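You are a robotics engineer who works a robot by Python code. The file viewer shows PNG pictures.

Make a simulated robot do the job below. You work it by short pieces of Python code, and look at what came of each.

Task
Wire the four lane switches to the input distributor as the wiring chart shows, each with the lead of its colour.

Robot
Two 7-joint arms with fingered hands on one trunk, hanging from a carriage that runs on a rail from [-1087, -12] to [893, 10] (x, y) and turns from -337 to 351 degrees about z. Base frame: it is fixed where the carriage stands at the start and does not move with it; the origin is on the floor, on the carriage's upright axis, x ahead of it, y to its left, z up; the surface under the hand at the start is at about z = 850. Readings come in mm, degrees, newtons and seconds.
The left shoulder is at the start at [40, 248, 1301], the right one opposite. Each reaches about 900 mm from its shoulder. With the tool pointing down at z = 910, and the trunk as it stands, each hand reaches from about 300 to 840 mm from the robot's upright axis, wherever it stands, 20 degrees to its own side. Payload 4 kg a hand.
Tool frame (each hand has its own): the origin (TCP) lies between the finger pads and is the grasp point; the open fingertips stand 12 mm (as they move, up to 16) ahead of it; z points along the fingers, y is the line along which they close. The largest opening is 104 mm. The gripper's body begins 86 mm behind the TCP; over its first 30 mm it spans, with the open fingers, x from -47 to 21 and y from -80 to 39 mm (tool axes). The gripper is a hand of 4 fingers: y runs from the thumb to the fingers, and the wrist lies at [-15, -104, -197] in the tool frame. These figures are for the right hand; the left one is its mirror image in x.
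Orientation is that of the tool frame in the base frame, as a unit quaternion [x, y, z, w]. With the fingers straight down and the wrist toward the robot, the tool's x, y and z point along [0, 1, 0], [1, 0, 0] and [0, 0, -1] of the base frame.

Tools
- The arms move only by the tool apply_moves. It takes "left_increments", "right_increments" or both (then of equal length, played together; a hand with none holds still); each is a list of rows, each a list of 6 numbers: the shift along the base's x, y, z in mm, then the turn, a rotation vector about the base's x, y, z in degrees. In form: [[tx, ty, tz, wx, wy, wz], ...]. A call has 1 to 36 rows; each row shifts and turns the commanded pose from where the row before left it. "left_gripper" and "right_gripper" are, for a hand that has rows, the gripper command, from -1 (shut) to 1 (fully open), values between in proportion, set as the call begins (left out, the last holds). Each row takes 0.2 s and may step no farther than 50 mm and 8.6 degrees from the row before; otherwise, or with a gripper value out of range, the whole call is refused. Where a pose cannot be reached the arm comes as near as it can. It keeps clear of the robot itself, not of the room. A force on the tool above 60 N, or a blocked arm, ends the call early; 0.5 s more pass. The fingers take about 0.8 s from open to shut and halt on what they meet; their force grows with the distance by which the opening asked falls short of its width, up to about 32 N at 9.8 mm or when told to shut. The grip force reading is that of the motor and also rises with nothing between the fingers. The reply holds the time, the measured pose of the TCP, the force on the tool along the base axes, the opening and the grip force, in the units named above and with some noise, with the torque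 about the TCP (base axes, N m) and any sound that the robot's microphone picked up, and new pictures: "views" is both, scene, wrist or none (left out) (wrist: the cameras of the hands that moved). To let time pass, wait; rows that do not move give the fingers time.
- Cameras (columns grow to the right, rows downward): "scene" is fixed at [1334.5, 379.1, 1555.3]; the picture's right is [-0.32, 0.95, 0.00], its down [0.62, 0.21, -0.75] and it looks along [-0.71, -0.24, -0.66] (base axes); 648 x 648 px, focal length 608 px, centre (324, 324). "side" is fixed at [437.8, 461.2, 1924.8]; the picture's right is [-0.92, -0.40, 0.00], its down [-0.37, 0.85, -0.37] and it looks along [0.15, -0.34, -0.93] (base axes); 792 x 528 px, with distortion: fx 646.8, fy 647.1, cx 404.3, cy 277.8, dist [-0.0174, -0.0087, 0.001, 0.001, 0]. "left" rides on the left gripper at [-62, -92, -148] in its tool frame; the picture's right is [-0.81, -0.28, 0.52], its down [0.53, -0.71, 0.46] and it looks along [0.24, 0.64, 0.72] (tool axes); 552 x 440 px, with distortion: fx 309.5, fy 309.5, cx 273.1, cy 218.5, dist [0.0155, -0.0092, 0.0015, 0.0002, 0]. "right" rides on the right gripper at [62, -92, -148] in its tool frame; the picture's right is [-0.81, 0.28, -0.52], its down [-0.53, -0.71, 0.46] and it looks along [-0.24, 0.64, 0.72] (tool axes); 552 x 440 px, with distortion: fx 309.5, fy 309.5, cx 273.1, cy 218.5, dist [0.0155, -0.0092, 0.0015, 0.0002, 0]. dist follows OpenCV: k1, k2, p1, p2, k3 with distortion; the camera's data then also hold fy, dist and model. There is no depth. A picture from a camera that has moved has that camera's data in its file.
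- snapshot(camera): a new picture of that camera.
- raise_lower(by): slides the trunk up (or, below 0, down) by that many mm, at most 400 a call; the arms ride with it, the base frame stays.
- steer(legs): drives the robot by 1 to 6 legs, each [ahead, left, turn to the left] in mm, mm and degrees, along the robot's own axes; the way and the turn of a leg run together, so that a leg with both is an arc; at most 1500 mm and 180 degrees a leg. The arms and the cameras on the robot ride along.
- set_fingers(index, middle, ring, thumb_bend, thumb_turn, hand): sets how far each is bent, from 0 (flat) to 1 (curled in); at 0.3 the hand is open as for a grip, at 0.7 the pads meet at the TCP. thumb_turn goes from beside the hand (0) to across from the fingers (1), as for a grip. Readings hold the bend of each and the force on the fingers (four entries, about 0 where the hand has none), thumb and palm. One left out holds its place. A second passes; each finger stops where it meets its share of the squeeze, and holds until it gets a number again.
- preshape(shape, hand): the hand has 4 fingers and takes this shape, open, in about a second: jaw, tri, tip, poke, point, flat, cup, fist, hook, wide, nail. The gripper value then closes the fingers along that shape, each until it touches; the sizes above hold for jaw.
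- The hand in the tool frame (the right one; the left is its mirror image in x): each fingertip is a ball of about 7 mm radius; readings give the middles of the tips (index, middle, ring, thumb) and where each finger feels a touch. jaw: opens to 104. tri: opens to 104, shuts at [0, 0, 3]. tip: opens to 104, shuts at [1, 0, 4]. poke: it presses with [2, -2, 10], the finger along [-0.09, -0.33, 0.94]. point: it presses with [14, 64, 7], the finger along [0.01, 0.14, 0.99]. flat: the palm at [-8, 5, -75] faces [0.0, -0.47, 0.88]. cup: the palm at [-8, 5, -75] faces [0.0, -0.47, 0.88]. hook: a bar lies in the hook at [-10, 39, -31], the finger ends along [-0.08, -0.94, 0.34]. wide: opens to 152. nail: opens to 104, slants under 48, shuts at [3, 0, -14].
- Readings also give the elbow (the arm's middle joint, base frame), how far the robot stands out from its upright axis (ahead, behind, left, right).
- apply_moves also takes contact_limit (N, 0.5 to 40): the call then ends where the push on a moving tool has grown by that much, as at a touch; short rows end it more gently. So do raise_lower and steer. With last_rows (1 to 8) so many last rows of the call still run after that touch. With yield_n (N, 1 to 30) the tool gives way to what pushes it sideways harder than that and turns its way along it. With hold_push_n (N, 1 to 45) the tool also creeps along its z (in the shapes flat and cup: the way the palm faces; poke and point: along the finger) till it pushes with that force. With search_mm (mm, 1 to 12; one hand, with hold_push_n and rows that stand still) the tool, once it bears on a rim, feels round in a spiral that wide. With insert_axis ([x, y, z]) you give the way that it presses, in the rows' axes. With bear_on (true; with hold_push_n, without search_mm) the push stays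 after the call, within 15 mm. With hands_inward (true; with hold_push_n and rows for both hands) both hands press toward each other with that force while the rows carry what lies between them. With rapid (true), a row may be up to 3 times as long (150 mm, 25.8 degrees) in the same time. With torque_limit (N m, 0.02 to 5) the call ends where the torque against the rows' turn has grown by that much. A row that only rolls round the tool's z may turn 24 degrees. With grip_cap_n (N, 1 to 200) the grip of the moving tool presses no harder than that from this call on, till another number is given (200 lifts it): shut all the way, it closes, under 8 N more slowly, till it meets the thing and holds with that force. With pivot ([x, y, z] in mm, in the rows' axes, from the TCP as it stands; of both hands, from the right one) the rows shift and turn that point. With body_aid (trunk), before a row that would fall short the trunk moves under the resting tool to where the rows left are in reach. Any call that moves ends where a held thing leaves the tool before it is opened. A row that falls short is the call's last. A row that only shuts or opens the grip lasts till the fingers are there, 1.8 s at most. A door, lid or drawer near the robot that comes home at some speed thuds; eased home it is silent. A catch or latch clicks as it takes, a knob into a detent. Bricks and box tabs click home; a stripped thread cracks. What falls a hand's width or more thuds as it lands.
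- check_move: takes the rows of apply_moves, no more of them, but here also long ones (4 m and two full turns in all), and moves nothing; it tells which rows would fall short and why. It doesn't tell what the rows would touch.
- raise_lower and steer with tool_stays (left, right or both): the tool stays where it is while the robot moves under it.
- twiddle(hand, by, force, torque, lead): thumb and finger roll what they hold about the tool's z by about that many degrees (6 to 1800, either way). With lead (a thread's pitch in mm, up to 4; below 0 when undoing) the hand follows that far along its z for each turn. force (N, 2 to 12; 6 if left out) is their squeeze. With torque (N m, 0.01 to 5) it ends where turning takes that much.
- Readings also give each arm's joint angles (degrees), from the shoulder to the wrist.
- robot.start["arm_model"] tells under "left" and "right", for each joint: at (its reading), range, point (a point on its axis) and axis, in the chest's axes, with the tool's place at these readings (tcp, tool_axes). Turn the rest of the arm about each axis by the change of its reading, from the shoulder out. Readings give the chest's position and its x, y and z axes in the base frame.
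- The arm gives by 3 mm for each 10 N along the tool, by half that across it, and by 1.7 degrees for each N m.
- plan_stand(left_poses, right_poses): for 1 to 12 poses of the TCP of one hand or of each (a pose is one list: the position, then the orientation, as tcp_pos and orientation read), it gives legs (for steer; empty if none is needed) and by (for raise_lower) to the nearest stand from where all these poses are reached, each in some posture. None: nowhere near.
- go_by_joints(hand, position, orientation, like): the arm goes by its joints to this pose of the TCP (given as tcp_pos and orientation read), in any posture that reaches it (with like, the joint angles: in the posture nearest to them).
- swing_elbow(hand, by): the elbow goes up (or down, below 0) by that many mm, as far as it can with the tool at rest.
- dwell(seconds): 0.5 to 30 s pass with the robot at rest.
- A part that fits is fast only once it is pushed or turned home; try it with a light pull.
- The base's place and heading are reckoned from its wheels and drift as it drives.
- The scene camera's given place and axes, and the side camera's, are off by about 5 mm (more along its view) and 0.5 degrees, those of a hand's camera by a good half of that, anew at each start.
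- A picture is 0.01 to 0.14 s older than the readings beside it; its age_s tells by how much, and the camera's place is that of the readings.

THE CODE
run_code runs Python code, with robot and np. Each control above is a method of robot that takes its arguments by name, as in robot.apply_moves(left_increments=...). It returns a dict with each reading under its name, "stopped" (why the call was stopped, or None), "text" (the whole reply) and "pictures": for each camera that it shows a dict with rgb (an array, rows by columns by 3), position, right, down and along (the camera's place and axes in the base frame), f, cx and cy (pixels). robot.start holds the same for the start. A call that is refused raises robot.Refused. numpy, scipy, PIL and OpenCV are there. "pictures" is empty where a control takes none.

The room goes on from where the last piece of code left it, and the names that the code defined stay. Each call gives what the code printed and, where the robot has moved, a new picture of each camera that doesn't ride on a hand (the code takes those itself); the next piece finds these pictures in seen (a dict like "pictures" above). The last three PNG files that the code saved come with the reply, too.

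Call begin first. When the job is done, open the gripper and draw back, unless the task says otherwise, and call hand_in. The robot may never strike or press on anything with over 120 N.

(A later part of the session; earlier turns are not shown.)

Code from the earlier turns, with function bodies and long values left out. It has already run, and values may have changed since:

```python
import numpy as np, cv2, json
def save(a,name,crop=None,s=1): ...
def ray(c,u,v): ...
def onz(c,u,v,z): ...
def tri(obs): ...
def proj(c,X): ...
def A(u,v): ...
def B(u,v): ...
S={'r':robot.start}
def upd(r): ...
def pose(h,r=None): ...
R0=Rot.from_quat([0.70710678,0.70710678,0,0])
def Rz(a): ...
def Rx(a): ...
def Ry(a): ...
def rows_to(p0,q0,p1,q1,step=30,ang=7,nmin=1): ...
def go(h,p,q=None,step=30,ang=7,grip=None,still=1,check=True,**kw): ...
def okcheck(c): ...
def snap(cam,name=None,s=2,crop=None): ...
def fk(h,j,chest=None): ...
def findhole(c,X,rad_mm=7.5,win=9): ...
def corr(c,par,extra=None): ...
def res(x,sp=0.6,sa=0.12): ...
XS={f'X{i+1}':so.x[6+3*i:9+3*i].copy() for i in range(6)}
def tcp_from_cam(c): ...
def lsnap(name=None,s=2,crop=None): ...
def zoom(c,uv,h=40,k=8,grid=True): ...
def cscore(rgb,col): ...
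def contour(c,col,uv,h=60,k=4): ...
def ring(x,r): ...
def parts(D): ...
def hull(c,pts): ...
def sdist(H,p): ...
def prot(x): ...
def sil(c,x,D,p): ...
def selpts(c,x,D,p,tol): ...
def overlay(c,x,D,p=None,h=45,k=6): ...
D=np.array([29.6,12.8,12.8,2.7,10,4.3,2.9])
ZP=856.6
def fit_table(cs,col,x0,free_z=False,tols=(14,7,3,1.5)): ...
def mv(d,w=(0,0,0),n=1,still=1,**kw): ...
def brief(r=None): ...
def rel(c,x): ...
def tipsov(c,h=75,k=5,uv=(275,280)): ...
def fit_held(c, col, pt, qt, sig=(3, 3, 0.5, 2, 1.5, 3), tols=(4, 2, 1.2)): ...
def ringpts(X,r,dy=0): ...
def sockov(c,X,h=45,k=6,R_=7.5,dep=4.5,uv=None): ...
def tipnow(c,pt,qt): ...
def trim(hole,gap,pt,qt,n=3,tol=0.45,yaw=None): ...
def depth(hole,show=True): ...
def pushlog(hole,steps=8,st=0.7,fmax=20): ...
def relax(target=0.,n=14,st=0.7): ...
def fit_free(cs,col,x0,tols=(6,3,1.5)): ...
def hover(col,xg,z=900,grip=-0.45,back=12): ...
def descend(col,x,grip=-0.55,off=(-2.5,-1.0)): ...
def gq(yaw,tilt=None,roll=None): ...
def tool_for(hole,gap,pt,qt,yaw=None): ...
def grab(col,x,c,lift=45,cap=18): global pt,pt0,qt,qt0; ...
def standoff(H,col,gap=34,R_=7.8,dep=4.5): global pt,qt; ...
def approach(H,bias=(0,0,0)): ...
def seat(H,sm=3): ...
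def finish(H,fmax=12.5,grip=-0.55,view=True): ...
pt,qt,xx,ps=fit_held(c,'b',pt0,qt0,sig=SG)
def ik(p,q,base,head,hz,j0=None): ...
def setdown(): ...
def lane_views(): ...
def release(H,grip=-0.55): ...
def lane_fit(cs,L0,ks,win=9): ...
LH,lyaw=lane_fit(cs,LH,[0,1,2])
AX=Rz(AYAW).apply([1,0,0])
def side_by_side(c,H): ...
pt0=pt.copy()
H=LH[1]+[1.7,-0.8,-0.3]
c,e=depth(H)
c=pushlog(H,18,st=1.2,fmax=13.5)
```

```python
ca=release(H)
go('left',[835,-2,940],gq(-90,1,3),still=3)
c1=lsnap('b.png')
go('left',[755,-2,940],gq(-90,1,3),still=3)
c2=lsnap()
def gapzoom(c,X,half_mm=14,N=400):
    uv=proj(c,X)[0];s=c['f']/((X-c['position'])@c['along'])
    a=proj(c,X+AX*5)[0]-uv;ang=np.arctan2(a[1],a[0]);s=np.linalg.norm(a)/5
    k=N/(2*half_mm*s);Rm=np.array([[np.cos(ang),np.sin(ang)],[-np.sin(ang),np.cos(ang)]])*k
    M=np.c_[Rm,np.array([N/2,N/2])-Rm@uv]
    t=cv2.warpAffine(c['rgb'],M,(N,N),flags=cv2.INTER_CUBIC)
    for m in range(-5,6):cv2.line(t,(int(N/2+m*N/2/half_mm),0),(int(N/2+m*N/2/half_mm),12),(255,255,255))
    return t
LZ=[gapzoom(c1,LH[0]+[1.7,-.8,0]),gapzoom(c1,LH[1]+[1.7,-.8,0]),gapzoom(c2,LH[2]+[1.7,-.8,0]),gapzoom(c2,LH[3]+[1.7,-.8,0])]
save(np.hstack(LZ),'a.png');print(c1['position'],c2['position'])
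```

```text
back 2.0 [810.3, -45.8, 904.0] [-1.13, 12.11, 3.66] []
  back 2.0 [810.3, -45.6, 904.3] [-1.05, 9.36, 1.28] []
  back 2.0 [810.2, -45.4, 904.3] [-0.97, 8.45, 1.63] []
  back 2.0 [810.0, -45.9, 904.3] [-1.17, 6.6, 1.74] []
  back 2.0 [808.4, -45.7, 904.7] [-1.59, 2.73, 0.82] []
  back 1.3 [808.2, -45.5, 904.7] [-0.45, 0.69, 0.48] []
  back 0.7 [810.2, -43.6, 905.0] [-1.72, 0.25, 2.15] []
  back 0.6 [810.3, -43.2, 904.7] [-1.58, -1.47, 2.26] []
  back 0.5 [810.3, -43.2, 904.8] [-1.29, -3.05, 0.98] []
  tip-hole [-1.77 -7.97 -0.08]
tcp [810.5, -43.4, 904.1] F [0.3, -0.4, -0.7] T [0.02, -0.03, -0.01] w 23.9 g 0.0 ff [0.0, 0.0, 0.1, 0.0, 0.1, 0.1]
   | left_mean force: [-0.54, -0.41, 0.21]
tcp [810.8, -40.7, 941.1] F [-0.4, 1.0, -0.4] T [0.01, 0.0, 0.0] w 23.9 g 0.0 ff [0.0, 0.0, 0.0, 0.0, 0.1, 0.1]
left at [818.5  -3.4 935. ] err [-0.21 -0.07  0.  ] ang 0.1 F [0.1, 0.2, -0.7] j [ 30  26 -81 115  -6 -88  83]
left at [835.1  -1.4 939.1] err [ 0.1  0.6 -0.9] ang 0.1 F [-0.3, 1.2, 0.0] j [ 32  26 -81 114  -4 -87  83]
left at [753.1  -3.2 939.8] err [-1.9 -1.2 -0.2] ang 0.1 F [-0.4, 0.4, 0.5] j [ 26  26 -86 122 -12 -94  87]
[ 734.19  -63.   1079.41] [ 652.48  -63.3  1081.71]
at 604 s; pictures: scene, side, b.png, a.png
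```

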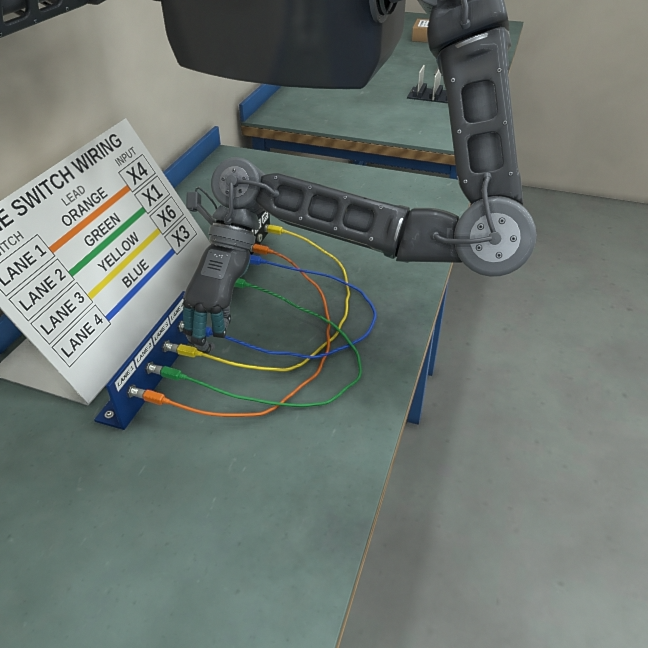

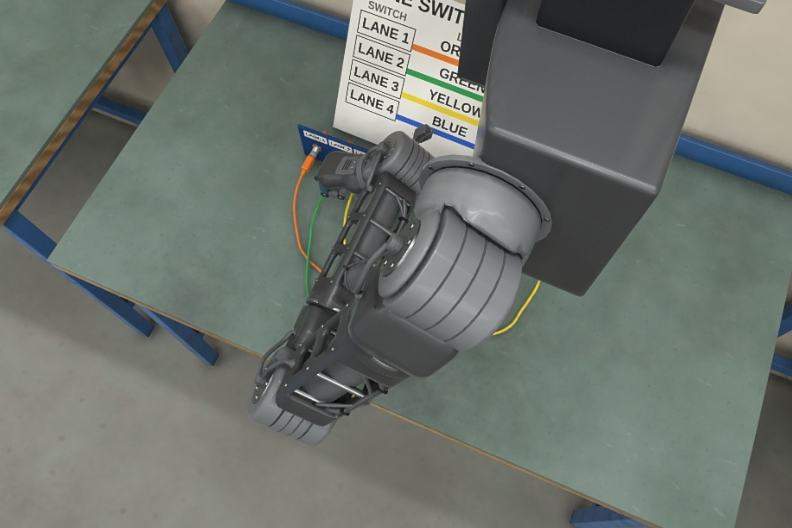

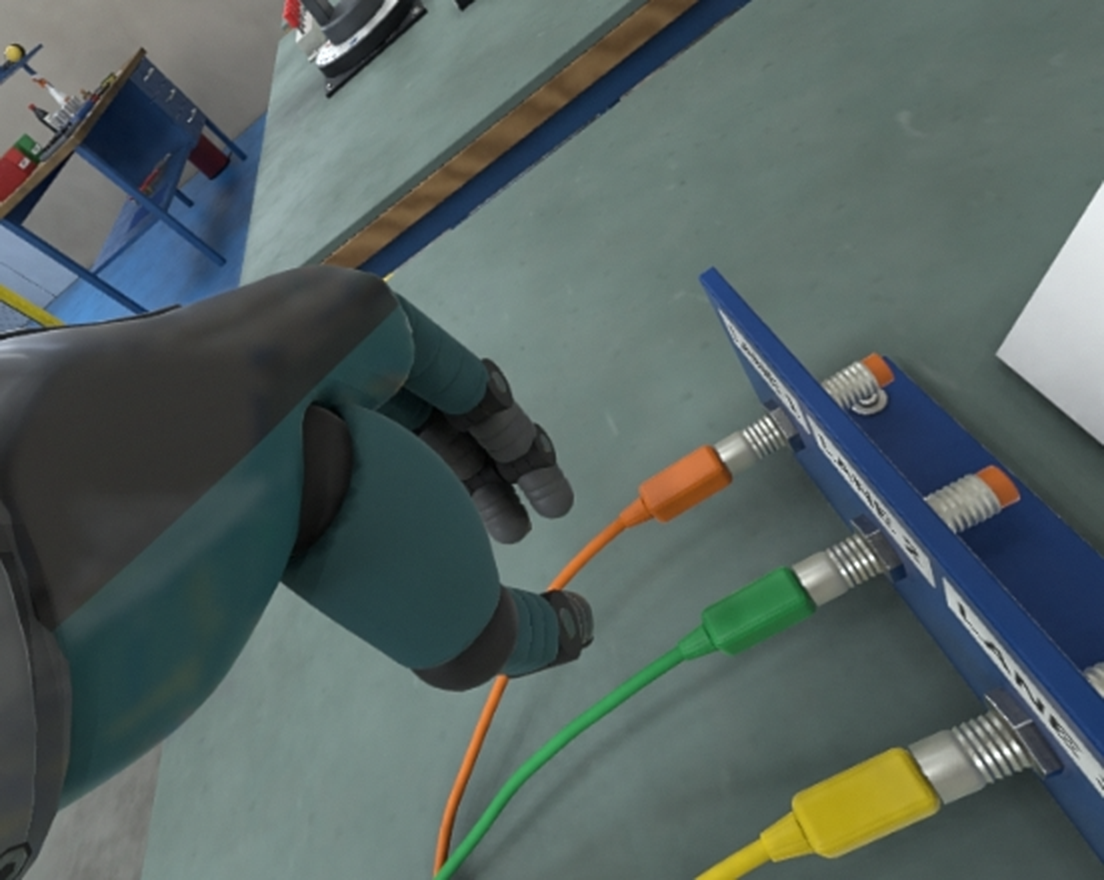

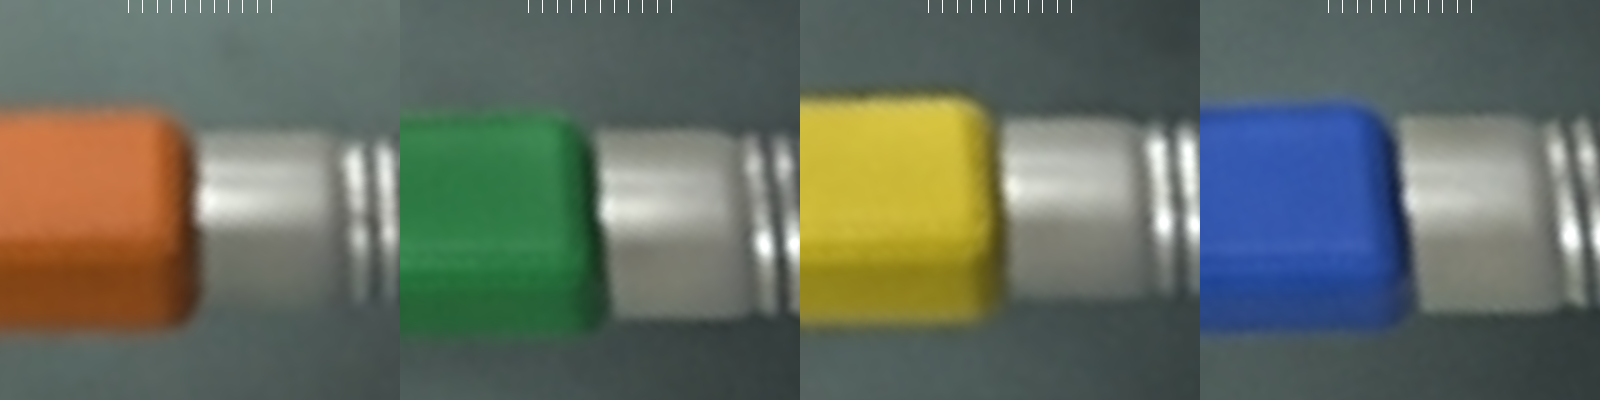

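```python
go('left',[800,90,1010],gq(-90))
r=upd(robot.steer(legs=[[-400,0,0]]));print(r['robot x, y, heading'],r['left_tcp_pos'],r['right_tcp_pos'],r['right_force'])
go('left',[545,-6,945],gq(-90,1,3),still=3)
c1=lsnap('b.png')
go('left',[440,-7,945],gq(-90,1,3),still=3)
c2=lsnap('c.png')
DZ=[gapzoom(c1,XS['X1']),gapzoom(c1,XS['X3']),gapzoom(c2,XS['X4']),gapzoom(c2,XS['X6'])]
save(np.vstack([np.hstack(DZ),np.hstack(LZ)]),'a.png');print(c1['position'],c2['position'])
```

```text
left at [ 800.9   91.  1010.7] err [0.9 1.  0.7] ang 0.4 F [-0.9, -0.7, -0.5] j [ 32  44 -75 136   4 -92  81]
[66.3, -4.1, -0.3] [418.0, 88.7, 1009.9] [880.4, -188.4, 1487.4] [-0.3, 1.1, 0.4]
left at [544.8  -8.  948.4] err [-0.2 -2.   3.4] ang 0.3 F [0.6, -0.2, 0.7] j [ 38  22 -75 102   4 -80  76]
left at [440.5  -4.2 943.6] err [ 0.5  2.8 -1.4] ang 0.3 F [0.2, 0.0, 0.3] j [ 31  26 -81 116  -5 -89  83]
[ 445.29  -67.5  1088.51] [ 338.89  -64.5  1084.01]
at 612 s; pictures: scene, side, b.png, c.png, a.png
```

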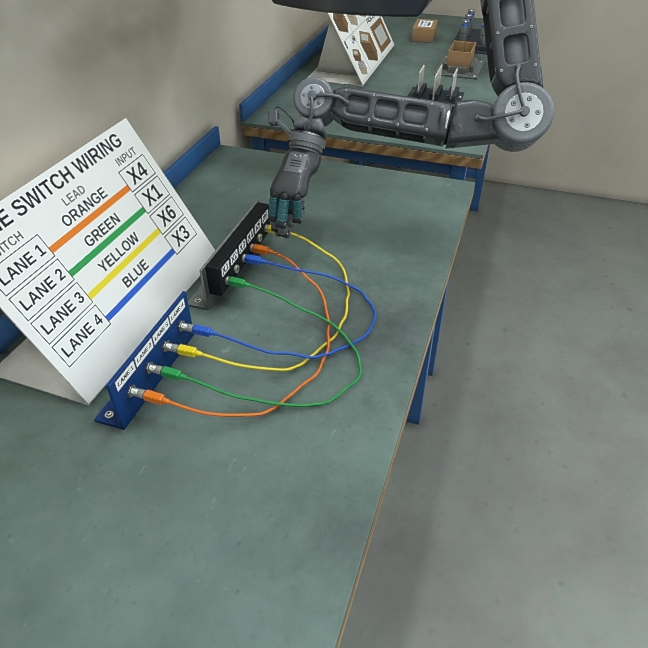

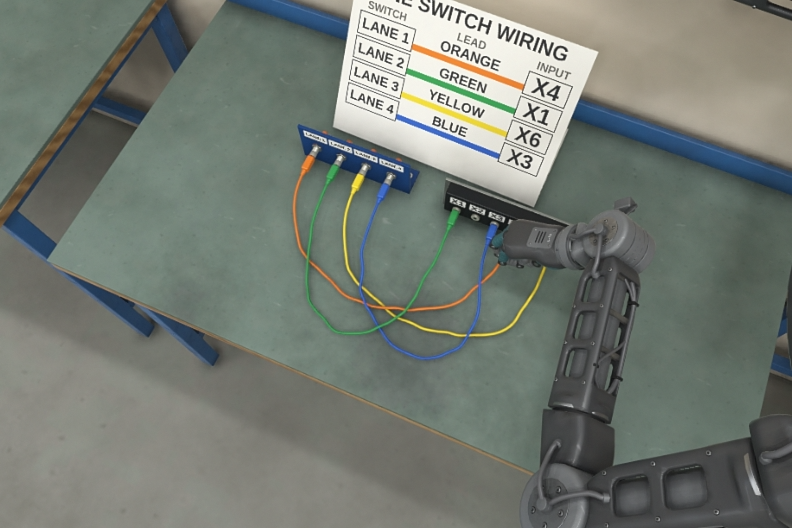

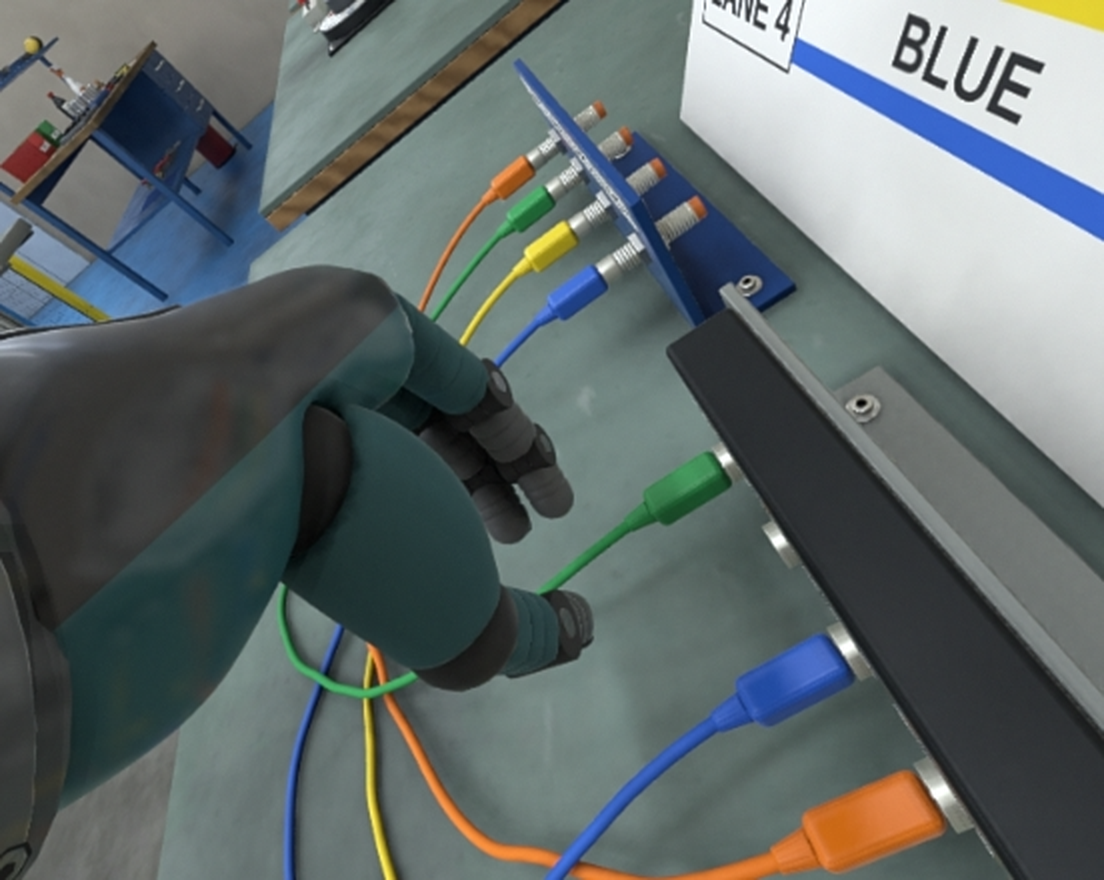

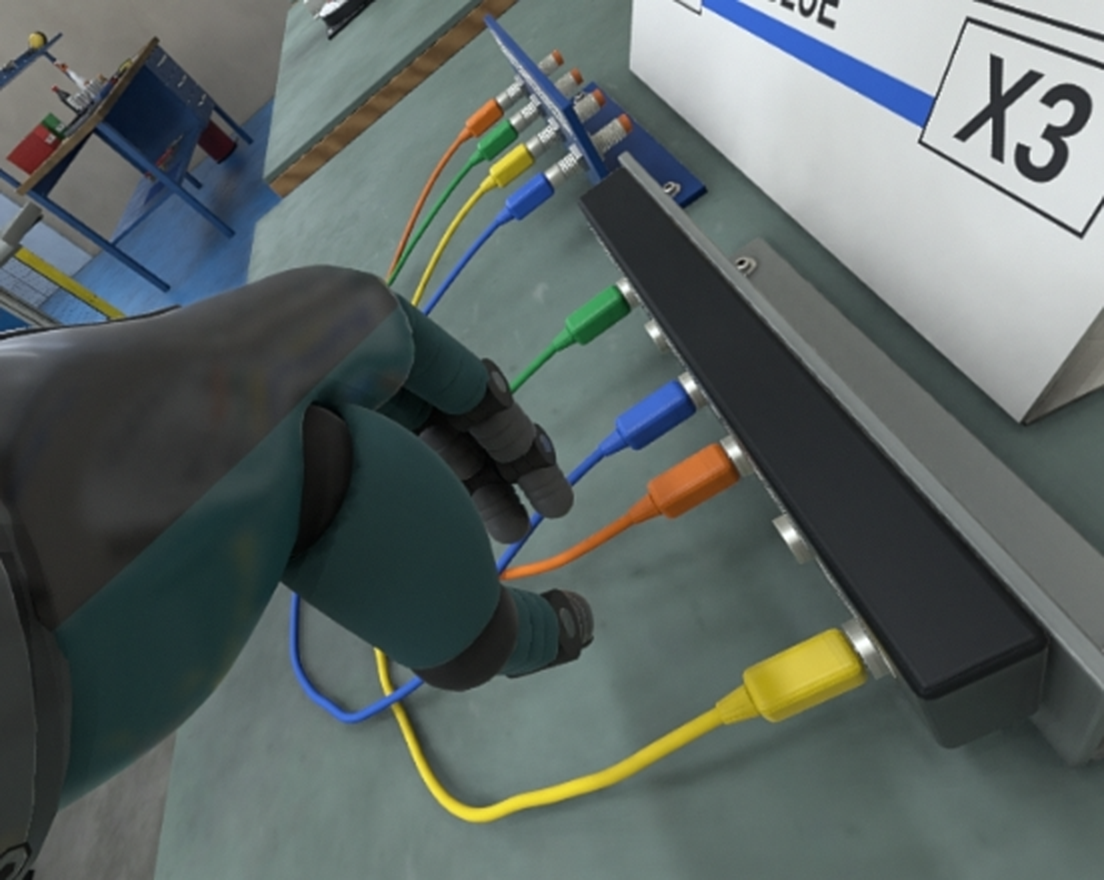

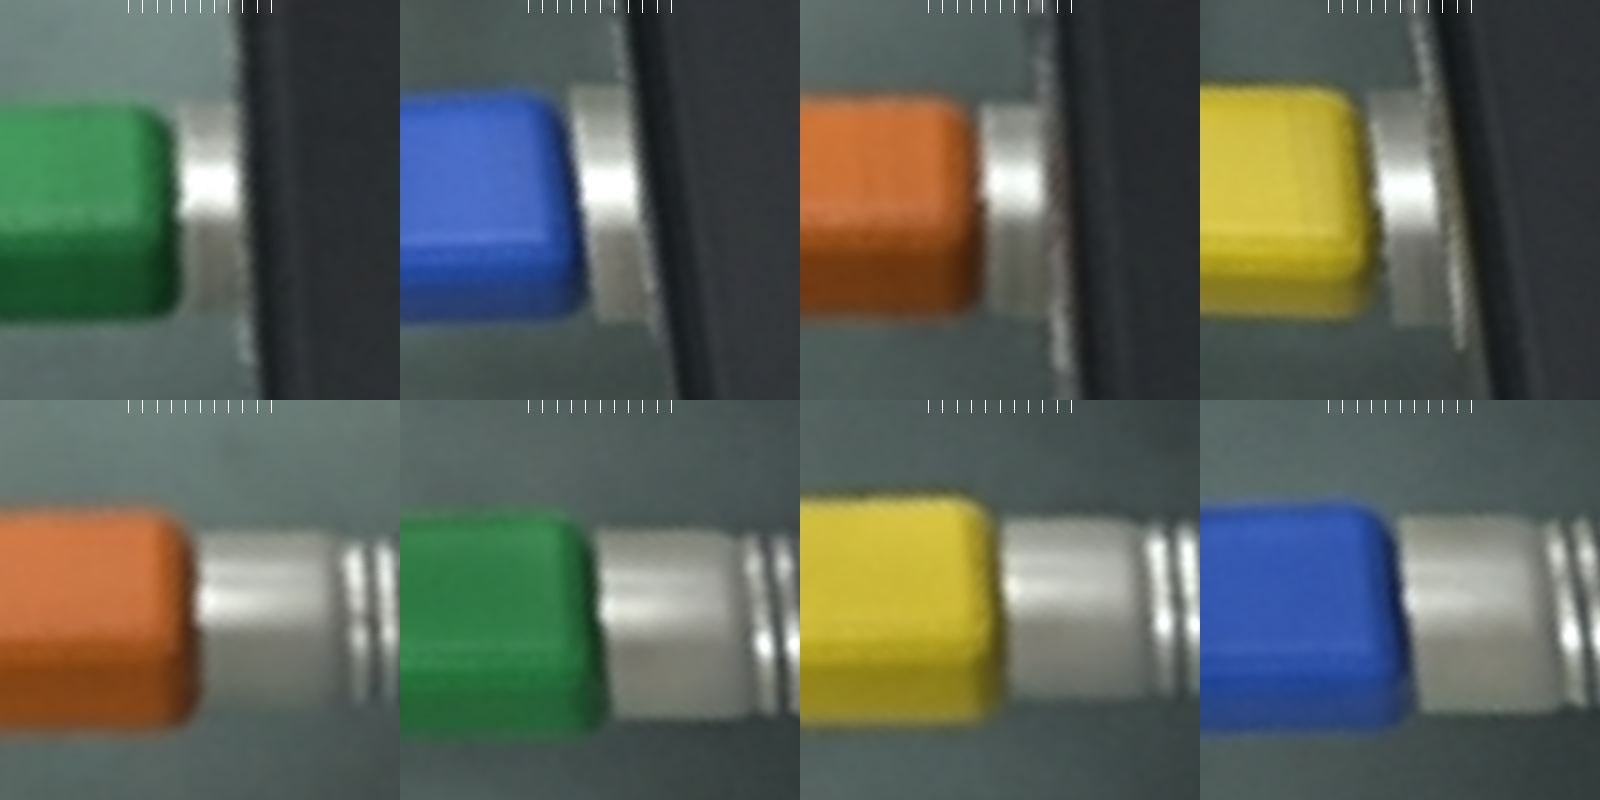

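```python
def fit_z(c,col,x0):
    global ZP
    z=ZP;ZP=899.7
    try:return fit_table([c],col,x0,tols=(8,4,2,1))
    finally:ZP=z
xs,ps=fit_z(c2,'y',[393.3,-49,899.7,-90,0,0])
q=gq(xs[3],3,0)
go('left',[xs[0],xs[1]+8,935],q,grip=-0.45,still=3,step=10)
c=lsnap();xs,ps=fit_z(c,'y',xs);print(rel(c,xs))
go('left',[xs[0]+1,xs[1]+5,918],q,still=3,step=4,contact_limit=3)
c=lsnap();print(rel(c,xs));brief()
save(overlay(c,xs,D,None,h=70,k=5),'a.png')
```

```text
plug [392.79 -49.7  899.7  -90.91   0.    -0.03] rms 0.25 [199]
left at [391.7 -43.1 932.8] err [-1.09 -1.4  -2.2 ] ang 0.7 F [-1.2, 0.6, -0.9] j [ 28  21 -84 115  -6 -92  85]
plug [393.02 -48.47 899.7  -90.72   0.    -0.  ] rms 0.28 [103]
[-3.61  2.78 34.29]
left at [394.7 -43.  917.3] err [ 0.68  0.47 -0.7 ] ang 0.5 F [0.2, -0.1, 1.0] j [ 28  21 -84 113  -7 -88  86]
[-4.52 -0.3  17.82]
tcp [394.7, -43.0, 917.3] F [0.2, -0.1, 1.0] T [0.01, -0.01, -0.01] w 28.2 g 0.0 ff [0.1, 0.1, 0.1, 0.0, 0.0, 0.1]
   | left_mean force: [0.1, 0.02, -0.03]
at 615 s; pictures: scene, side, a.png
```

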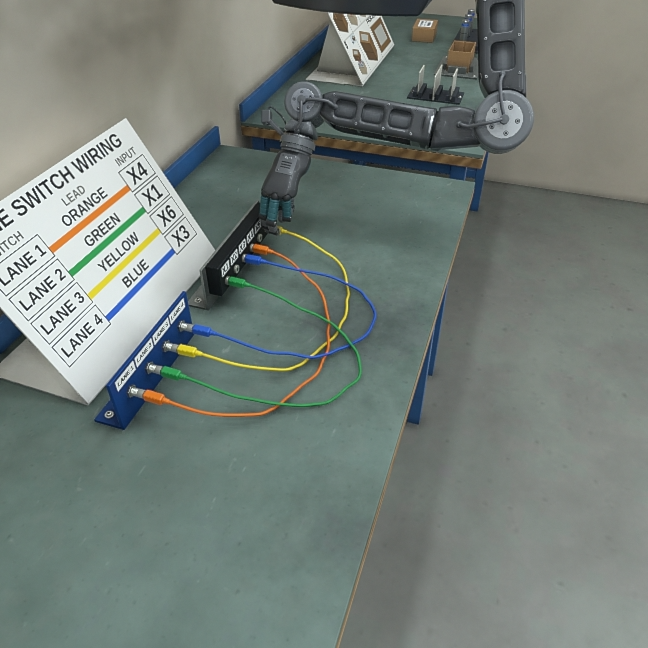

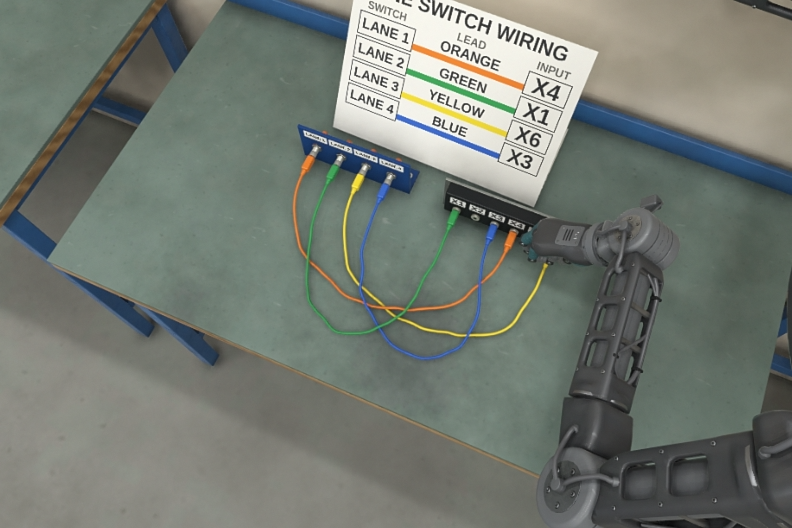

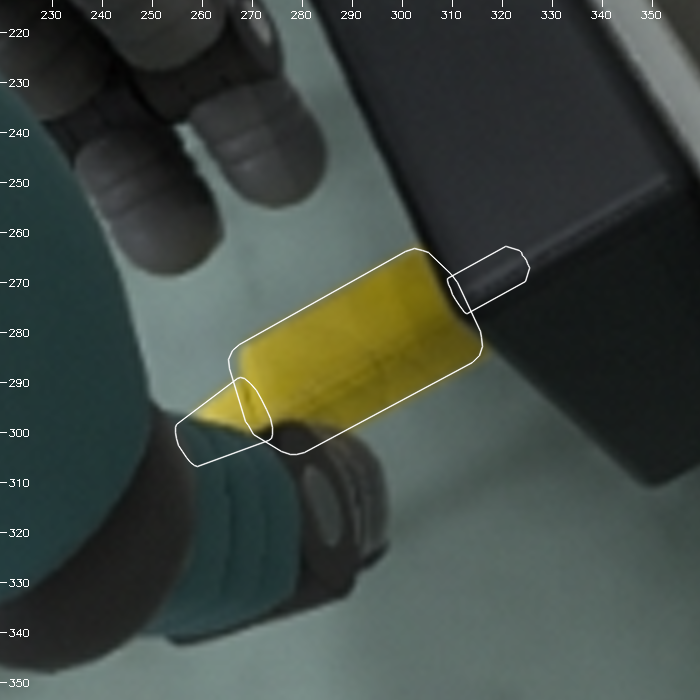

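```python
AX=np.array([0.005,-1,0]);AX/=np.linalg.norm(AX)
d=c['tc'][1].apply([-2.5,0.4,13.6]);mv(d,n=7,still=2,contact_limit=3);brief()
c=lsnap();z0=zoom(c,(290,270),45,6)[0]
mv([0,0,0],still=5,left_gripper=-1,grip_cap_n=7);brief()
f=S['r']['left_mean force']
if abs(f[0])>1.5: mv([np.sign(f[0])*1.0,0,0],still=2);brief()
mv([0,0,0],still=3,left_gripper=-1,grip_cap_n=24);brief()
c=lsnap();z1=zoom(c,(290,270),45,6)[0]
save(np.hstack([z0,z1]),'a.png')
```

```text
tcp [393.1, -45.8, 905.6] F [0.5, 0.0, 0.9] T [0.02, 0.01, -0.02] w 28.2 g 0.1 ff [0.0, 0.0, 0.0, 0.0, 0.0, 0.1]
   | left_mean force: [-0.53, 0.2, -0.1]
tcp [393.3, -45.6, 905.3] F [0.2, -0.2, 0.1] T [0.01, 0.01, 0.02] w 9.4 g 7.0 ff [3.8, 2.9, 0.0, 0.1, 6.3, 0.0]
   | left_mean force: [0.18, 0.0, -0.02]
   | left_touch: [[-8.7, 5.9, 3.5], [9.1, 5.3, 3.2], -, [0.7, -7.2, 3.4]]
tcp [393.9, -47.5, 905.7] F [-1.3, -0.6, 0.6] T [-0.01, 0.02, -0.02] w 6.8 g 24.3 ff [11.3, 10.2, 0.0, 0.0, 23.1, 0.0]
   | left_mean force: [-0.32, -0.85, 0.1]
   | left_touch: [[-8.3, 5.9, 4.5], [10.7, 4.8, 3.4], -, [-0.1, -7.3, 3.4]]
at 621 s; pictures: scene, side, a.png
```

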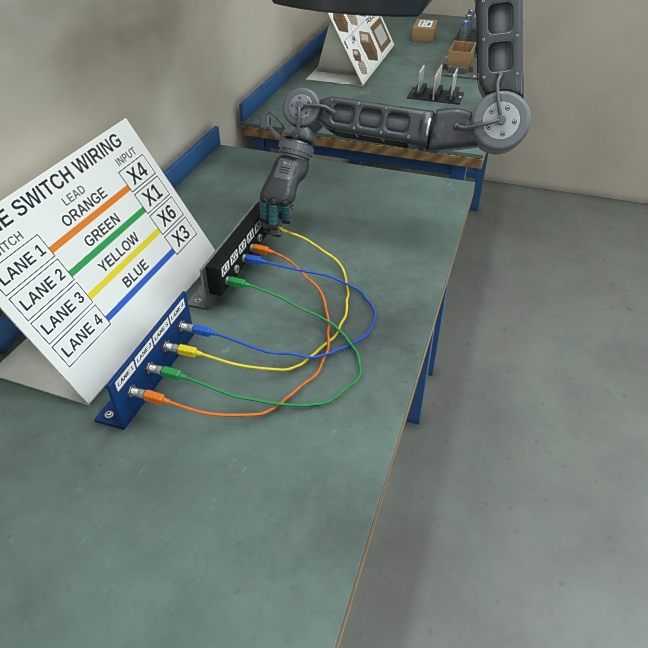

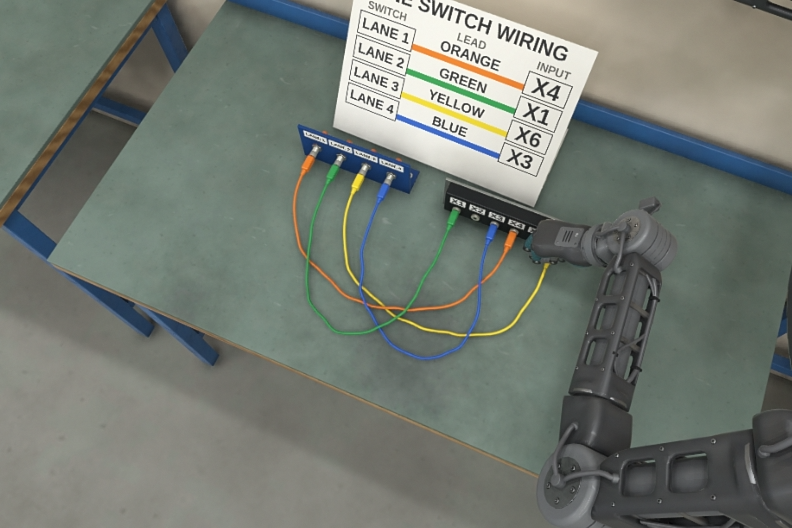

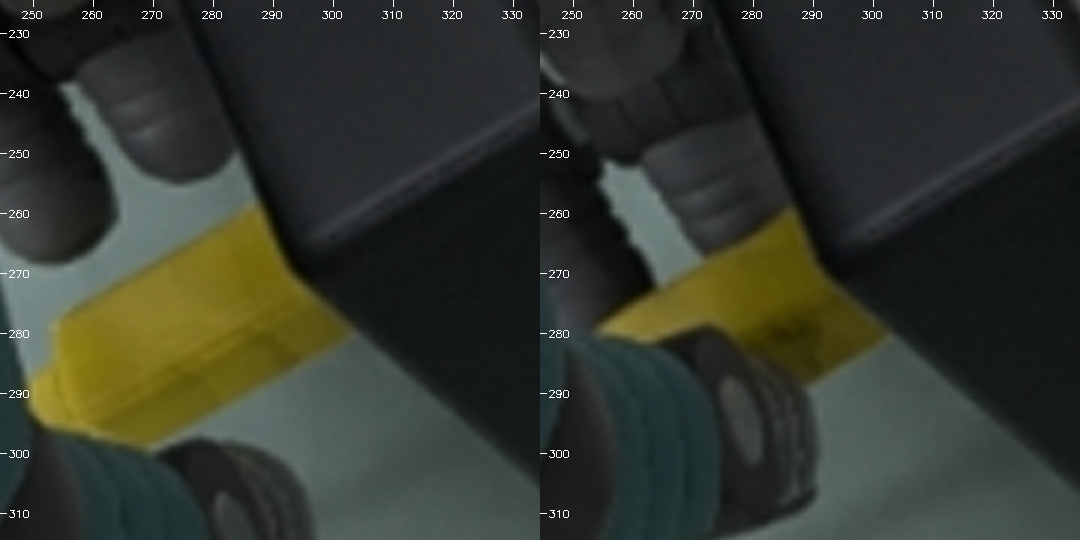

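```python
for i in range(12):
    r=mv(AX*1.5,still=2);print(r['left_tcp_pos'],r['left_mean force'],r['left_finger forces'],[l for l in r['text'].split('\n') if 'heard' in l])
    if r['left_mean force'][1]>15.5:break
relax(0.5)
mv([0,0,0],still=4,left_gripper=-0.5);brief()
mv([0,4,35],n=7);brief()
go('left',[440,-8,945],gq(-90,1,3),still=3)
c3=lsnap('b.png')
save(np.hstack([DZ[3],gapzoom(c3,XS['X6']),gapzoom(c3,XS['X4']),gapzoom(c3,XS['X3'])]),'a.png');print(c3['position'])
```

```text
[395.4, -47.8, 905.9] [-1.98, 0.09, -0.08] [11.2, 10.9, 0.0, 0.0, 23.9, 0.1] []
[393.8, -48.8, 905.9] [-1.82, 2.15, 0.15] [11.0, 11.8, 0.0, 0.0, 24.2, 0.0] []
[394.4, -48.6, 905.5] [-1.66, 2.55, 0.1] [11.1, 11.6, 0.0, 0.0, 24.1, 0.0] []
[396.5, -49.7, 906.1] [-1.97, 5.02, 0.35] [11.2, 12.0, 0.0, 0.1, 24.8, 0.1] []
[396.7, -49.8, 905.6] [-1.69, 5.45, -0.1] [11.3, 12.2, 0.0, 0.1, 25.3, 0.1] []
[396.7, -50.0, 905.7] [-0.97, 7.6, 0.3] [11.4, 12.3, 0.0, 0.0, 24.8, 0.1] []
[396.6, -50.7, 905.3] [-2.12, 10.66, 0.37] [10.8, 12.0, 0.0, 0.0, 25.5, 0.0] []
[396.6, -51.2, 905.2] [-1.83, 12.63, 0.99] [10.9, 11.9, 0.1, 0.1, 25.3, 0.1] []
[396.2, -52.1, 905.6] [-1.85, 14.24, 1.23] [12.2, 10.1, 0.0, 0.0, 24.6, 0.0] []
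[396.3, -52.3, 905.6] [-3.11, 15.15, 1.63] [11.2, 10.3, 0.0, 0.0, 25.3, 0.0] []
[396.3, -52.2, 905.7] [-2.14, 17.07, 2.28] [13.2, 11.9, 0.1, 0.0, 25.2, 0.1] []
  back 2.0 [396.5, -51.8, 905.8] [-0.96, 14.91, 1.05] []
  back 2.0 [397.2, -52.3, 905.3] [0.02, 12.92, 0.35] []
  back 2.0 [396.7, -52.3, 906.1] [-1.37, 9.03, 0.11] []
  back 2.0 [396.5, -50.4, 905.8] [-1.37, 6.83, 0.21] []
  back 1.6 [396.3, -51.0, 906.1] [-0.87, 3.78, -0.48] []
  back 0.8 [396.4, -50.8, 906.1] [-1.51, 1.93, -1.28] []
  back 0.5 [398.2, -46.6, 905.2] [1.1, 4.23, 0.09] []
  back 0.9 [395.2, -49.7, 906.4] [2.44, 1.05, 0.01] []
  back 0.5 [396.1, -51.4, 906.2] [0.99, -0.07, -0.08] []
tcp [395.7, -51.0, 906.5] F [-0.9, 1.7, 0.2] T [-0.01, 0.0, -0.01] w 26.1 g 0.1 ff [1.7, 0.1, 0.1, 0.0, 0.1, 0.1]
   | left_mean force: [-0.12, 0.58, 0.32]
   | left_touch: [[-14.4, 26.5, -0.5], -, -, -]
tcp [395.5, -47.2, 942.4] F [-0.2, 0.2, 1.0] T [0.01, 0.02, -0.01] w 26.5 g 0.2 ff [0.0, 0.1, 0.0, 0.1, 0.0, 0.0]
left at [440.   -7.5 941.2] err [ 0.   0.5 -3.8] ang 0.3 F [-0.8, -0.4, 0.1] j [ 31  26 -82 116  -5 -88  84]
[ 339.    -66.51 1081.22]
at 645 s; pictures: scene, side, b.png, a.png
```

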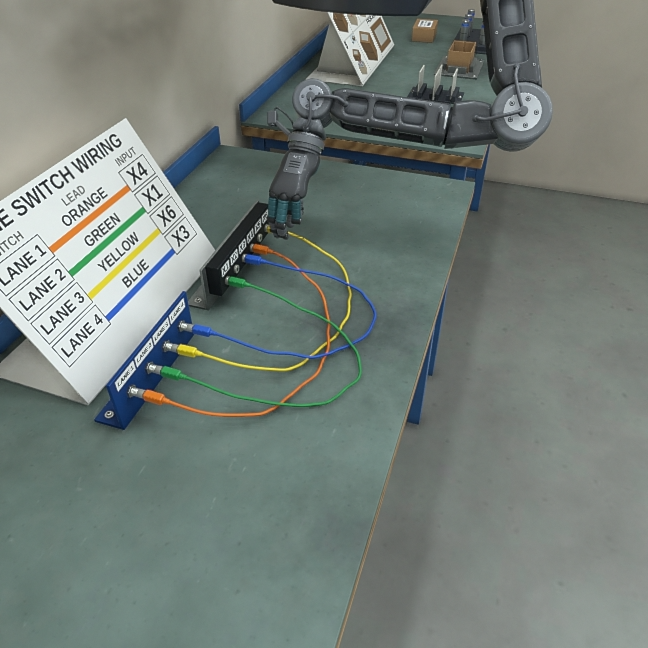

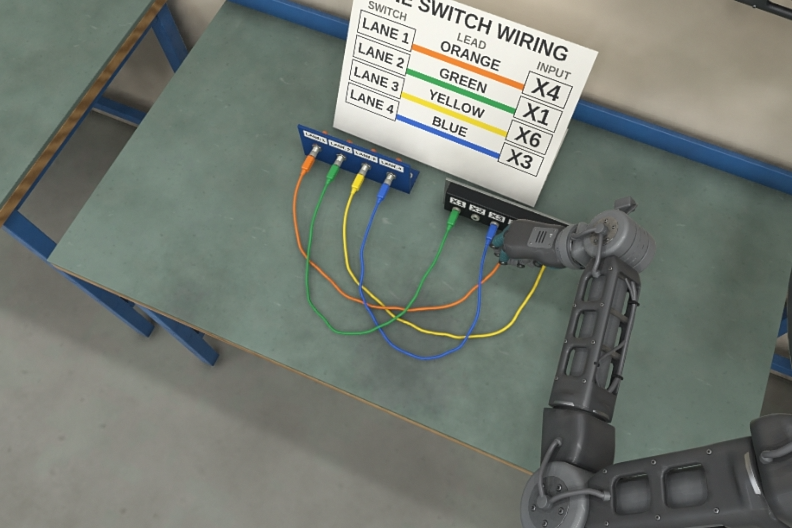

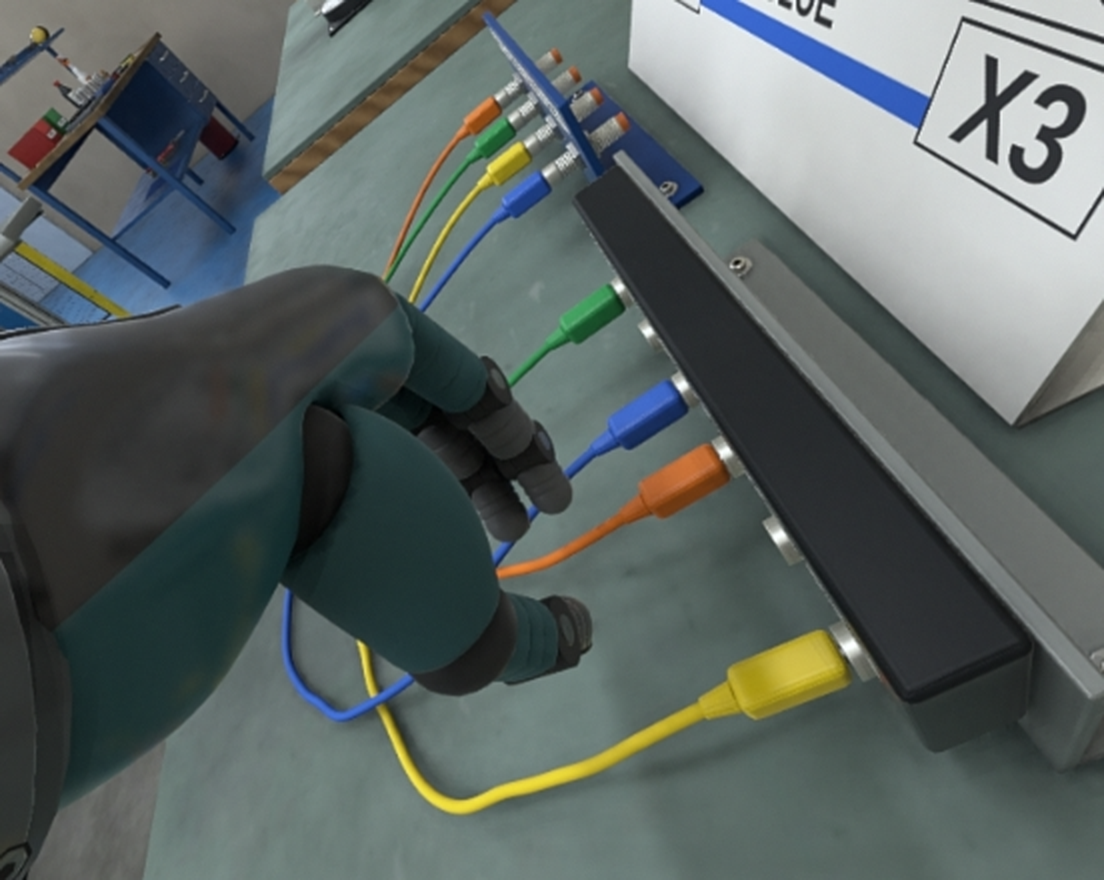

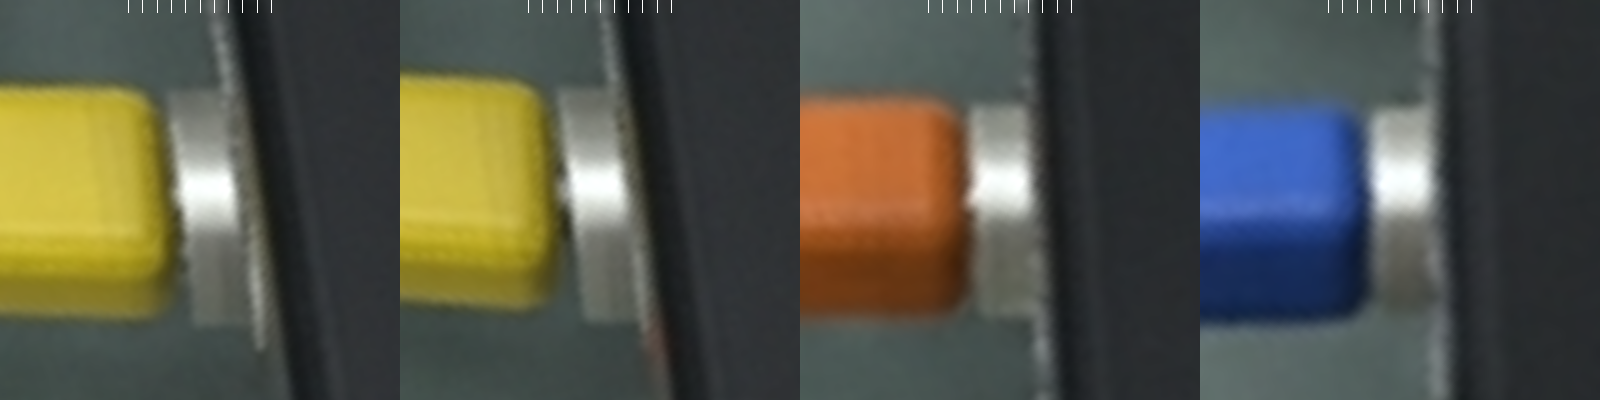

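```python
V=[c3]
for p,q in [([455,-5,955],Ry(-35)*R0),([440,-2,965],Ry(-55)*R0),([470,10,950],Rz(-45)*Ry(-20)*R0),([480,10,950],Rz(-80)*Rx(-10)*R0)]:
    try:
        go('left',p,q,still=3,step=15,ang=5);V.append(lsnap())
        print(S['r']['left_elbow'],V[-1]['position'])
    except RuntimeError as e:print(e)
save(np.vstack([np.hstack([V[1]['rgb'],V[2]['rgb']]),np.hstack([V[-2]['rgb'],V[-1]['rgb']])]),'b.png',None,1.4)
save(np.hstack([zoom(c_,proj(c_,[393,-52,900])[0],50,4)[0] for c_ in V[1:]]),'a.png')
```

```text
left at [455.   -6.  958.5] err [ 0.  -1.   3.5] ang 0.2 F [-0.3, 0.0, 0.3] j [ 30  25 -95 111 -44 -91  96]
[257.7, 358.2, 1123.7] [ 294.89  -69.63 1024.49]
left at [439.4  -0.9 964. ] err [-0.6  1.1 -1. ] ang 0.4 F [-0.1, 0.5, 0.6] j [  28   22 -104  101  -67  -98  105]
[244.4, 343.7, 1112.5] [266.6  -63.24 971.41]
left at [471.6  10.  950.6] err [1.6 0.  0.6] ang 0.2 F [0.0, 0.0, -0.3] j [  60   44 -110  118  -16  -38   86]
[320.6, 453.7, 1256.9] [ 329.79   61.67 1054.61]
left at [479.5   8.9 947.9] err [-0.5 -1.1 -2.1] ang 0.4 F [0.3, -0.2, -0.5] j [ 101   15 -147   98   13   11   85]
[425.5, 310.0, 1426.0] [ 425.62   94.63 1101.87]
at 655 s; pictures: scene, side, b.png, a.png
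```

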